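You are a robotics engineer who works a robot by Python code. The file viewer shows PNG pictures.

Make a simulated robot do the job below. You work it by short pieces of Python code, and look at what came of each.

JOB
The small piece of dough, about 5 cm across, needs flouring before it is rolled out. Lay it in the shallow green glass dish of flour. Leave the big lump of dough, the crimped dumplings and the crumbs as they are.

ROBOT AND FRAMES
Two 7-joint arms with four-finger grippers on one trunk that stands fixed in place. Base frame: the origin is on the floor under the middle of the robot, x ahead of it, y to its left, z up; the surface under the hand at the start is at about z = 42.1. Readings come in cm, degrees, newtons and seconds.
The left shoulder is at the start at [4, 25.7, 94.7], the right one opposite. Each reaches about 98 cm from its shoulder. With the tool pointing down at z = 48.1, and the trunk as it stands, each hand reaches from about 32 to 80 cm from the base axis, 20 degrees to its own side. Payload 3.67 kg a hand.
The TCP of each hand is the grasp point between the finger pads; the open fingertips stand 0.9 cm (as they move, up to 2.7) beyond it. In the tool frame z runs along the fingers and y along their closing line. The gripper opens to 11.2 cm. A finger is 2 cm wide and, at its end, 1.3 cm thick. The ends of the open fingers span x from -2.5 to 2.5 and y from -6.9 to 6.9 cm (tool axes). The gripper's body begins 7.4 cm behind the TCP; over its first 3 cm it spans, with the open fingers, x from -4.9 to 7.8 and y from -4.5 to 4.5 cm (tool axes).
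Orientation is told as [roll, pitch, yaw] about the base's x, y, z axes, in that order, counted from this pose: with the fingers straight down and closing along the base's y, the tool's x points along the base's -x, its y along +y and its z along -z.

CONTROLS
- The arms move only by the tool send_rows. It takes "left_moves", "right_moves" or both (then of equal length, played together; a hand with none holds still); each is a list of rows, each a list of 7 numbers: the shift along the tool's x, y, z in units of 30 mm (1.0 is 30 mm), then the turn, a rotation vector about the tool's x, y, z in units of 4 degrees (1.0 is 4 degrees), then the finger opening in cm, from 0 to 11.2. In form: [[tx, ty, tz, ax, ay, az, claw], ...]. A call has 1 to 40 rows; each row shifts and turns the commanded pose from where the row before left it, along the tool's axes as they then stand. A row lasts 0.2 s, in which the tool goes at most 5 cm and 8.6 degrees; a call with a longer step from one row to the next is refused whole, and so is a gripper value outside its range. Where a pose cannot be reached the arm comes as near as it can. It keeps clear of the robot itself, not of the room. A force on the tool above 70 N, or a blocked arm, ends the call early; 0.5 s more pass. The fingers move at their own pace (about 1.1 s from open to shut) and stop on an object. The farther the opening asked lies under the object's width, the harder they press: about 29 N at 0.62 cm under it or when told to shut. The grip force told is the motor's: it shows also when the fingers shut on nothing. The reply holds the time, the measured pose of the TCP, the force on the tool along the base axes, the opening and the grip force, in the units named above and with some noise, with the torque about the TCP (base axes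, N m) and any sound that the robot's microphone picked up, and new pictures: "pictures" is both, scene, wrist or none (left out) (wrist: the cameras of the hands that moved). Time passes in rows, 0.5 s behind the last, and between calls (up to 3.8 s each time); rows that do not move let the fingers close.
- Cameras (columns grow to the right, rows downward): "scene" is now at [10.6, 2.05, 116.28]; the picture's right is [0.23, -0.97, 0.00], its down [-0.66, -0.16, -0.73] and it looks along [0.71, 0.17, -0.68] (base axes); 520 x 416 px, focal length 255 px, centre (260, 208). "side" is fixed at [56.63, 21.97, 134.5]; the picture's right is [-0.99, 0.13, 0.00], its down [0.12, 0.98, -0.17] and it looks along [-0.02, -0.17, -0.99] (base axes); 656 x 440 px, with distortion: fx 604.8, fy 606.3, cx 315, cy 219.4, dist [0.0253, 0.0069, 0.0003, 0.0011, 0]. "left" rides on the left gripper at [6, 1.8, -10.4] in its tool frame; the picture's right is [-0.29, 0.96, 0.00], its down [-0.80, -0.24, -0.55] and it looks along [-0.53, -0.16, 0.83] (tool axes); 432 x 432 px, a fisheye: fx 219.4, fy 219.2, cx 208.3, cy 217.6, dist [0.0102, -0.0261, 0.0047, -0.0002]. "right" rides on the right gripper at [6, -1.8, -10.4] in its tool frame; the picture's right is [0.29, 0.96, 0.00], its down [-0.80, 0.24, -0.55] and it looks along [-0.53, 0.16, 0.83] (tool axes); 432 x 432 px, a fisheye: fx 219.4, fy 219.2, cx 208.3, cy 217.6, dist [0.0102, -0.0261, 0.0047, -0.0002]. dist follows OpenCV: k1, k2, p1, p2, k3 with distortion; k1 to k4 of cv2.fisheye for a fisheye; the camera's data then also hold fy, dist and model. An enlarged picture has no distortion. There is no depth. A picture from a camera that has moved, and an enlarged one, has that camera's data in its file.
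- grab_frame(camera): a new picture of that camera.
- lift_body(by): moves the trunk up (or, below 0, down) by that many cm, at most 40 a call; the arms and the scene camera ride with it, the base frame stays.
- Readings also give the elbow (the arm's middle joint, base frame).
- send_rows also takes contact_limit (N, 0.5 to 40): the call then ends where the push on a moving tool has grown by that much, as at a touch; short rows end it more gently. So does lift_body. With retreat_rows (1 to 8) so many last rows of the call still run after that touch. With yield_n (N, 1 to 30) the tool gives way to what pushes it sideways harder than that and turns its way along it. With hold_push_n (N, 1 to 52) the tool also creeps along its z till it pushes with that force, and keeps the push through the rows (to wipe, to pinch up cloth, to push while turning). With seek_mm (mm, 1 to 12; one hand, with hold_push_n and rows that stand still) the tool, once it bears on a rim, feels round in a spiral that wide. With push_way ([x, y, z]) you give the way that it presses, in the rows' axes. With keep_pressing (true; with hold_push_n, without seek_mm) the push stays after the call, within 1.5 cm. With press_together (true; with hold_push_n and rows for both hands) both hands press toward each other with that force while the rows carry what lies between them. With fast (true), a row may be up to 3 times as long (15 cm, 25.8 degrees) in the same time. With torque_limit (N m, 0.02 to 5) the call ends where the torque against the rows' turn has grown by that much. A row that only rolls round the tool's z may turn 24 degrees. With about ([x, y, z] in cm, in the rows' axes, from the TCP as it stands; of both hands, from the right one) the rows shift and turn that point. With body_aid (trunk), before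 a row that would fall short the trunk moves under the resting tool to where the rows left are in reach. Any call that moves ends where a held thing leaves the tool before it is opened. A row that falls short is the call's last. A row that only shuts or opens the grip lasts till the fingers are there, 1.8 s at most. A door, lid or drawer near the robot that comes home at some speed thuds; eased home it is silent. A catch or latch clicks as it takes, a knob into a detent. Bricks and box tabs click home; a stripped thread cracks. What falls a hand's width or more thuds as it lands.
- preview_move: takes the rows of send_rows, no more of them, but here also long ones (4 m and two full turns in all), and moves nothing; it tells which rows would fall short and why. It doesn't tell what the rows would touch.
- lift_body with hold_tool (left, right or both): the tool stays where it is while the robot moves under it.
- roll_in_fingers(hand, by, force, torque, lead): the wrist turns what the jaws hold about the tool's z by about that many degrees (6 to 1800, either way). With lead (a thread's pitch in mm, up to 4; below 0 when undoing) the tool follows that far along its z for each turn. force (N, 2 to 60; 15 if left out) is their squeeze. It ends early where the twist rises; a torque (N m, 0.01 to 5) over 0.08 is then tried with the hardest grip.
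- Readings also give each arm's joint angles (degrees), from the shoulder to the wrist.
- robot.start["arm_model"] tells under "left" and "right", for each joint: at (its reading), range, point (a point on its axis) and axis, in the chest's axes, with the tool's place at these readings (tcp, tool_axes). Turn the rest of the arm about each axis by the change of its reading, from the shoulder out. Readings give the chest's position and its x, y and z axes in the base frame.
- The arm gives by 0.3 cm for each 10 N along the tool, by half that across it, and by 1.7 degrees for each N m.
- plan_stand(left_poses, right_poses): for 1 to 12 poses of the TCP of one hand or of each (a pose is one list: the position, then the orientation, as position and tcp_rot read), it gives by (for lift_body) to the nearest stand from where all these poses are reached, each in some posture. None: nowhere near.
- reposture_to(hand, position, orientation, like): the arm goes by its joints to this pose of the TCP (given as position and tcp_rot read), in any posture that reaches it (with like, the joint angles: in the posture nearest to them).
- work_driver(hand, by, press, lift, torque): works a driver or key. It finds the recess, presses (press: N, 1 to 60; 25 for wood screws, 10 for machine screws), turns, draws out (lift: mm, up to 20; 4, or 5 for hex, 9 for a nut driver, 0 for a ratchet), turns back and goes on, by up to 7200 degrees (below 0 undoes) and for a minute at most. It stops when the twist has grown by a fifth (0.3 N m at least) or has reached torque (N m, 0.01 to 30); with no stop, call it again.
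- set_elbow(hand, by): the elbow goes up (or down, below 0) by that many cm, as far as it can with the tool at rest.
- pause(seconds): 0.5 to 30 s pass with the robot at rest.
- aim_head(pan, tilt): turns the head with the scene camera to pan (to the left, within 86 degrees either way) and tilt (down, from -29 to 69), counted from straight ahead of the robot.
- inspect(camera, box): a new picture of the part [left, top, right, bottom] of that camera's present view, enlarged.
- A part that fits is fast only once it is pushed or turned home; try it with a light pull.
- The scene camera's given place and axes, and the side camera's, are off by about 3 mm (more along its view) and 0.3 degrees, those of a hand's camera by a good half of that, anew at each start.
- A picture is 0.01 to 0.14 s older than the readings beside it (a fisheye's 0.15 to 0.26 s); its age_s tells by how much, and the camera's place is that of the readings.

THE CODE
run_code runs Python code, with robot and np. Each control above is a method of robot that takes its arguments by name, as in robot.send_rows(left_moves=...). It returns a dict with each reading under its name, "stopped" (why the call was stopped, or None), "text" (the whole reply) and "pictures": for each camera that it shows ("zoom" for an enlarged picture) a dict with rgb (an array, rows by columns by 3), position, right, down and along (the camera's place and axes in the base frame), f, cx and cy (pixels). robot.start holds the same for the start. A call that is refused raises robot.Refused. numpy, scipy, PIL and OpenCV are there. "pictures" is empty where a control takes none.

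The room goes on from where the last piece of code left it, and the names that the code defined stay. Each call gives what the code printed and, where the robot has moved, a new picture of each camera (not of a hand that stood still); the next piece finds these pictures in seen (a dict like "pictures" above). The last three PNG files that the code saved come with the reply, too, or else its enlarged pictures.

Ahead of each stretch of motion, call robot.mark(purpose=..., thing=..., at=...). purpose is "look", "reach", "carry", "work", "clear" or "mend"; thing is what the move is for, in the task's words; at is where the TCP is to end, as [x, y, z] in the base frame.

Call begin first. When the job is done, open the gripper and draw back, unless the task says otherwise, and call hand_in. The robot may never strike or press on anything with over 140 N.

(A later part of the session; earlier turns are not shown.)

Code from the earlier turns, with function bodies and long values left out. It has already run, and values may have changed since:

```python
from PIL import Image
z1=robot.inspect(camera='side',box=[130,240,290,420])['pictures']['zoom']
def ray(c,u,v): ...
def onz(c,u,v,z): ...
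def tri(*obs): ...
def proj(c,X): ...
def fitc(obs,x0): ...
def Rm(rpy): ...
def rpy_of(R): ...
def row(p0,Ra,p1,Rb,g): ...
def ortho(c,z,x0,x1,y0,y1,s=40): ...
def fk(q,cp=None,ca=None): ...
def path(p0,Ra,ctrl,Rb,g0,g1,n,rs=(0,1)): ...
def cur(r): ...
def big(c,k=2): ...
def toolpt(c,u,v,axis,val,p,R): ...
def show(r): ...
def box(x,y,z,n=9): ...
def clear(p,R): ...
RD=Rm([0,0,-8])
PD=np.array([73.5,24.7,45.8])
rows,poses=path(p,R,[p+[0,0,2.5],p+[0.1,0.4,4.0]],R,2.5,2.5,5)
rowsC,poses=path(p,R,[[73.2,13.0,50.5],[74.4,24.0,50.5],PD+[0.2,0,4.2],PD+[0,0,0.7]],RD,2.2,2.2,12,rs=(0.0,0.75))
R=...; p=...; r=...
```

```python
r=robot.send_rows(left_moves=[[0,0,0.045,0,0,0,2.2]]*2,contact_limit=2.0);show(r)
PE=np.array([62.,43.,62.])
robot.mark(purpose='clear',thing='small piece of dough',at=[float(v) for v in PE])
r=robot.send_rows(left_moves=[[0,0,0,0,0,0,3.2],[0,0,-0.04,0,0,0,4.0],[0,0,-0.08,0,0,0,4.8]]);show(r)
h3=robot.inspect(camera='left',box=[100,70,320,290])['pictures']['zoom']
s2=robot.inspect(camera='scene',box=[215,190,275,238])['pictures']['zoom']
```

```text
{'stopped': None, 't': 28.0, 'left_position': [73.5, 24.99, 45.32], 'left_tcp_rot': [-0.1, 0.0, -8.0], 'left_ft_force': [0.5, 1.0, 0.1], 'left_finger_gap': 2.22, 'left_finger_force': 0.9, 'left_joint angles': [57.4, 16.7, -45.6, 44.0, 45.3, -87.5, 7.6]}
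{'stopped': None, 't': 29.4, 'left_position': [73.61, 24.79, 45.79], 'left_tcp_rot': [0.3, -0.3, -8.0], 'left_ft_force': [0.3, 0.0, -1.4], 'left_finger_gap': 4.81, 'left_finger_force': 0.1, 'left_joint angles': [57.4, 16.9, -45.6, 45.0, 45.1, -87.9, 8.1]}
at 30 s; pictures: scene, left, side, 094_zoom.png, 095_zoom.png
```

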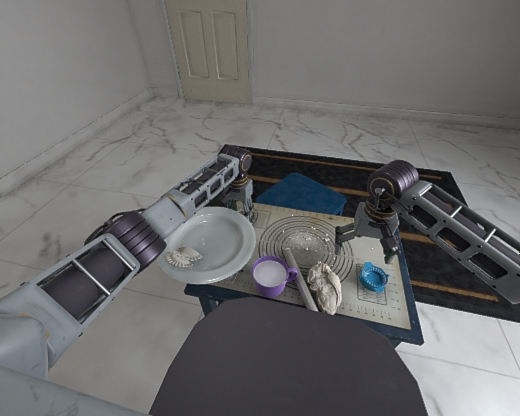

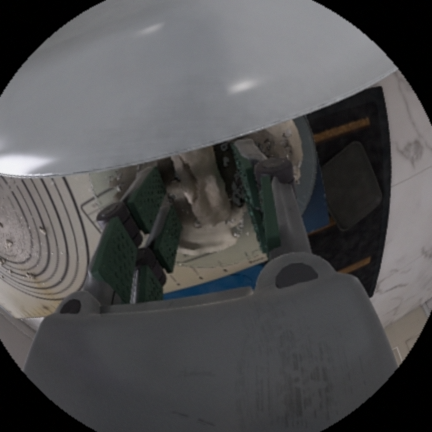

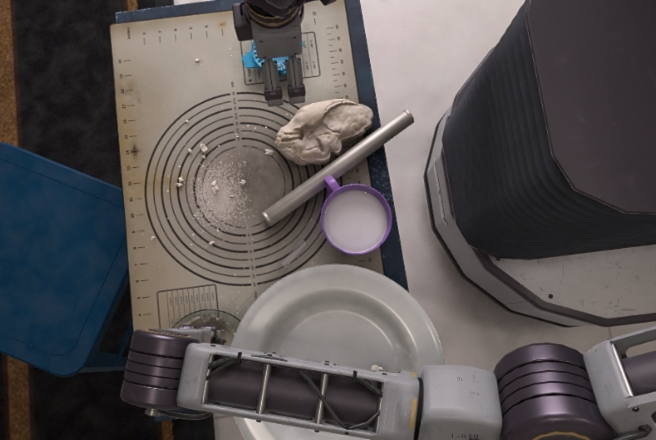

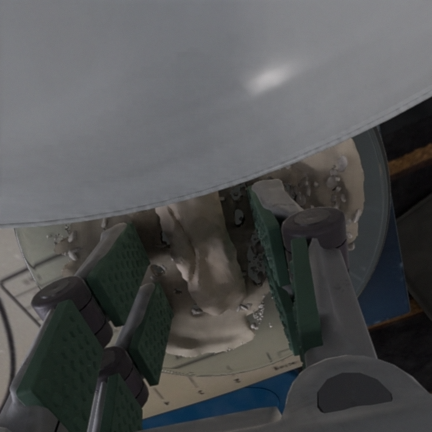

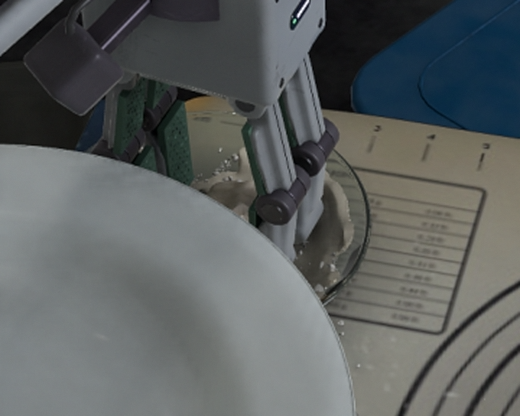

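```python
robot.mark(purpose='clear',thing='small piece of dough',at=[float(v) for v in PE])
p,R=cur(r)
rows,poses=path(p,R,[p+[0.4,0,11],p+[0.6,0,17],[70,31,62.5],PE],Rm([0,0,0]),4.8,4.8,16,rs=(0.4,1))
for rw,q in zip(rows,poses):
    rw[6]=float(np.interp(q[0][2],[55,61.5],[4.8,11.2]))
    print(q[0].round(1),clear(*q),round(rw[6],1))
pv=robot.preview_move(left_moves=rows);print(pv['text'])
if 'every row is in reach' in pv['text'] and min(min(clear(*q)) for q in poses)>1.6:
    r=robot.send_rows(left_moves=rows);print(r['text'])
    f1=robot.inspect(camera='side',box=[130,240,290,420])['pictures']['zoom']
    f2=robot.inspect(camera='scene',box=[215,190,275,238])['pictures']['zoom']
    f3=robot.grab_frame(camera='side')['pictures']['side']
    Image.fromarray(np.hstack([z1['rgb'],f1['rgb']])).save('cmp1.png')
    Image.fromarray(np.hstack([robot.start['pictures']['side']['rgb'],f3['rgb']])).save('cmp2.png')
    Image.fromarray(f2['rgb']).save('cmp3.png')
```

```text
[73.6 24.8 46.1] (np.float64(1.98), np.float64(2.35)) 4.8
[73.7 24.8 47.1] (np.float64(2.02), np.float64(3.32)) 4.8
[73.7 24.8 48.7] (np.float64(2.08), np.float64(4.9)) 4.8
[73.8 24.8 50.8] (np.float64(2.13), np.float64(7.02)) 4.8
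[73.8 25.  53.4] (np.float64(2.12), np.float64(9.61)) 4.8
[73.6 25.4 56.3] (np.float64(3.1), np.float64(12.52)) 6.1
[72.8 26.6 59.1] (np.float64(5.41), np.float64(15.37)) 8.9
[71.4 28.9 61. ] (np.float64(7.22), np.float64(17.29)) 10.8
[69.6 31.6 61.9] (np.float64(8.04), np.float64(18.12)) 11.2
[67.9 34.2 62.1] (np.float64(8.32), np.float64(18.41)) 11.2
[66.2 36.7 62.2] (np.float64(8.38), np.float64(18.47)) 11.2
[64.8 38.8 62.2] (np.float64(8.35), np.float64(18.44)) 11.2
[63.6 40.6 62.1] (np.float64(8.29), np.float64(18.39)) 11.2
[62.7 41.9 62. ] (np.float64(8.24), np.float64(18.34)) 11.2
[62.2 42.7 62. ] (np.float64(8.21), np.float64(18.31)) 11.2
[62. 43. 62.] (np.float64(8.2), np.float64(18.3)) 11.2
every row is in reach
t: 34.1
left_position: [61.93, 43.23, 61.86]
left_tcp_rot: [-0.2, 0.0, -0.1]
left_ft_force: [-0.4, -0.2, 0.2]
left_ft_torque: [-0.01, -0.01, -0.02]
left_finger_gap: 11.21
left_finger_force: 0.2
left_joint angles: [48.9, 50.7, -34.8, 83.9, 62.2, -106.0, 16.7]
left_elbow: [23.33, 51.8, 74.5]
right_position: [56.87, -13.99, 56.42]
right_tcp_rot: [-0.1, 0.1, 0.0]
right_ft_force: [0.3, -0.9, -0.2]
right_ft_torque: [0.0, -0.01, -0.01]
right_finger_gap: 11.17
right_finger_force: 0.0
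right_joint angles: [56.3, 35.3, -60.6, 97.5, -116.2, 100.8, -127.5]
right_elbow: [30.1, -43.92, 72.85]
left joints allow a turn about the tool's z of: [190.0, -160.0]
trunk travel left (down, up): [-0.3, 51.1]
chest position: [0.37, 0.07, 88.21]
chest axes: [[1.0, 0.0, -0.0049], [0.0, 1.0, -0.001], [0.0049, 0.001, 1.0]]
head pan, tilt: [13.5, 42.8]
at 34 s; pictures: scene, left, side, cmp1.png, cmp2.png, cmp3.png
```

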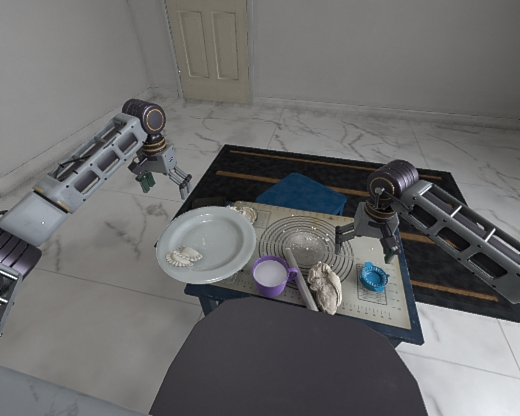

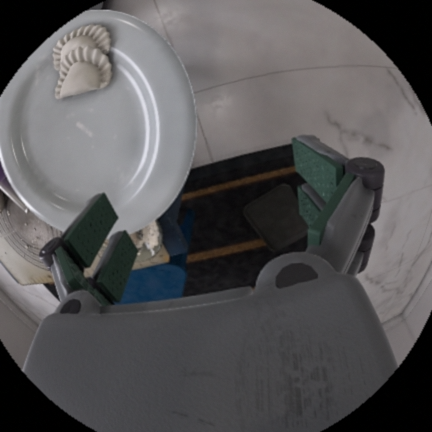

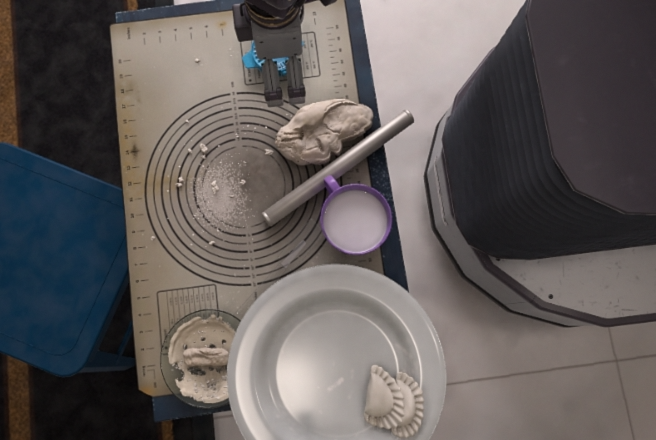

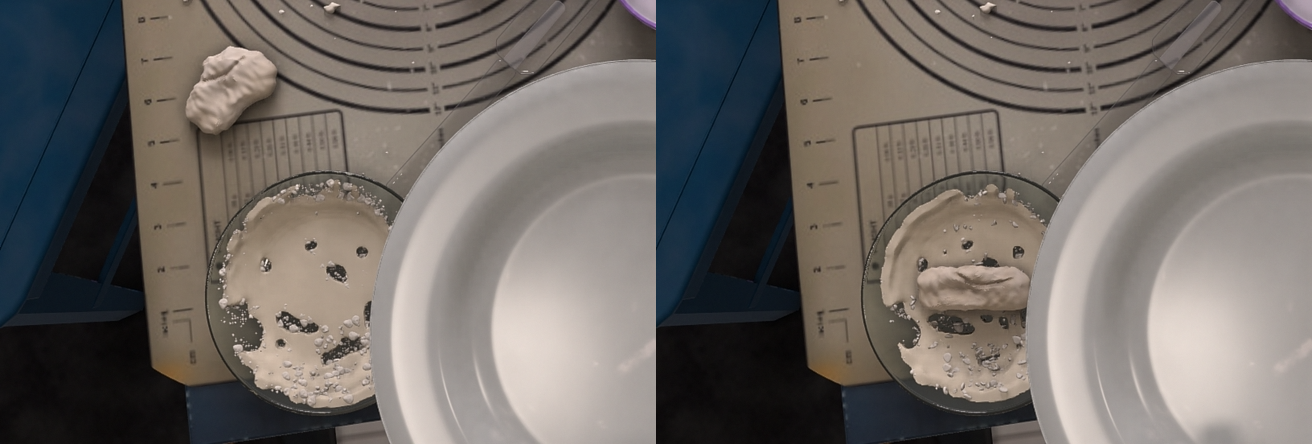

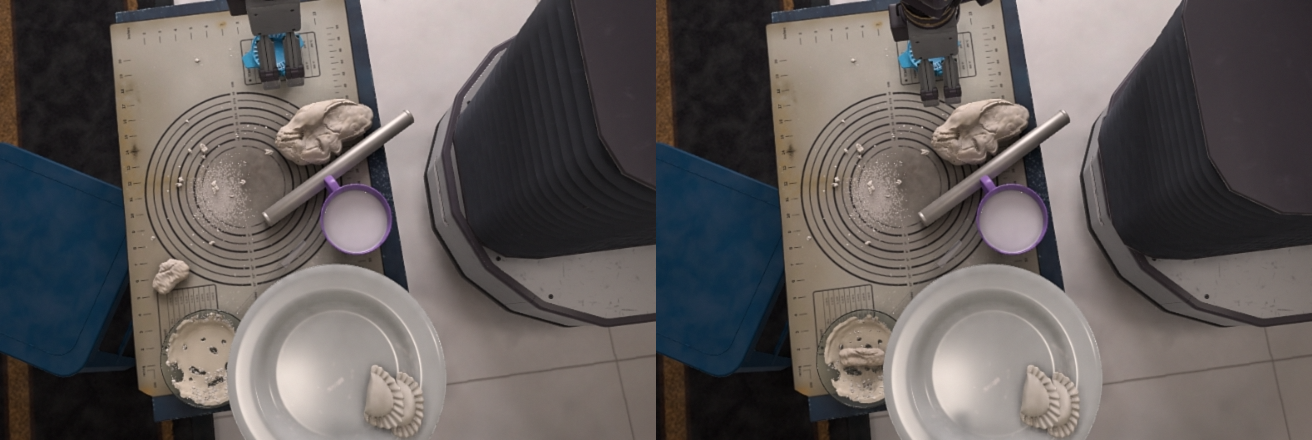

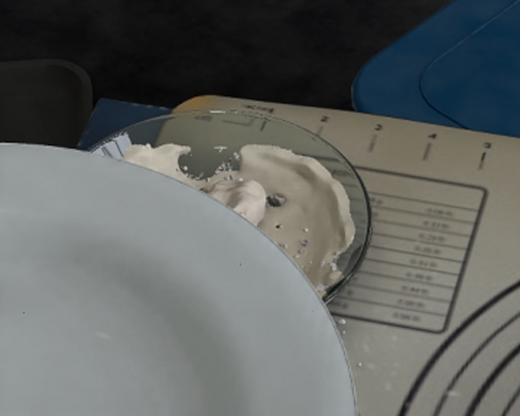

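Request:
hand_in()

```text
Handed in.
```

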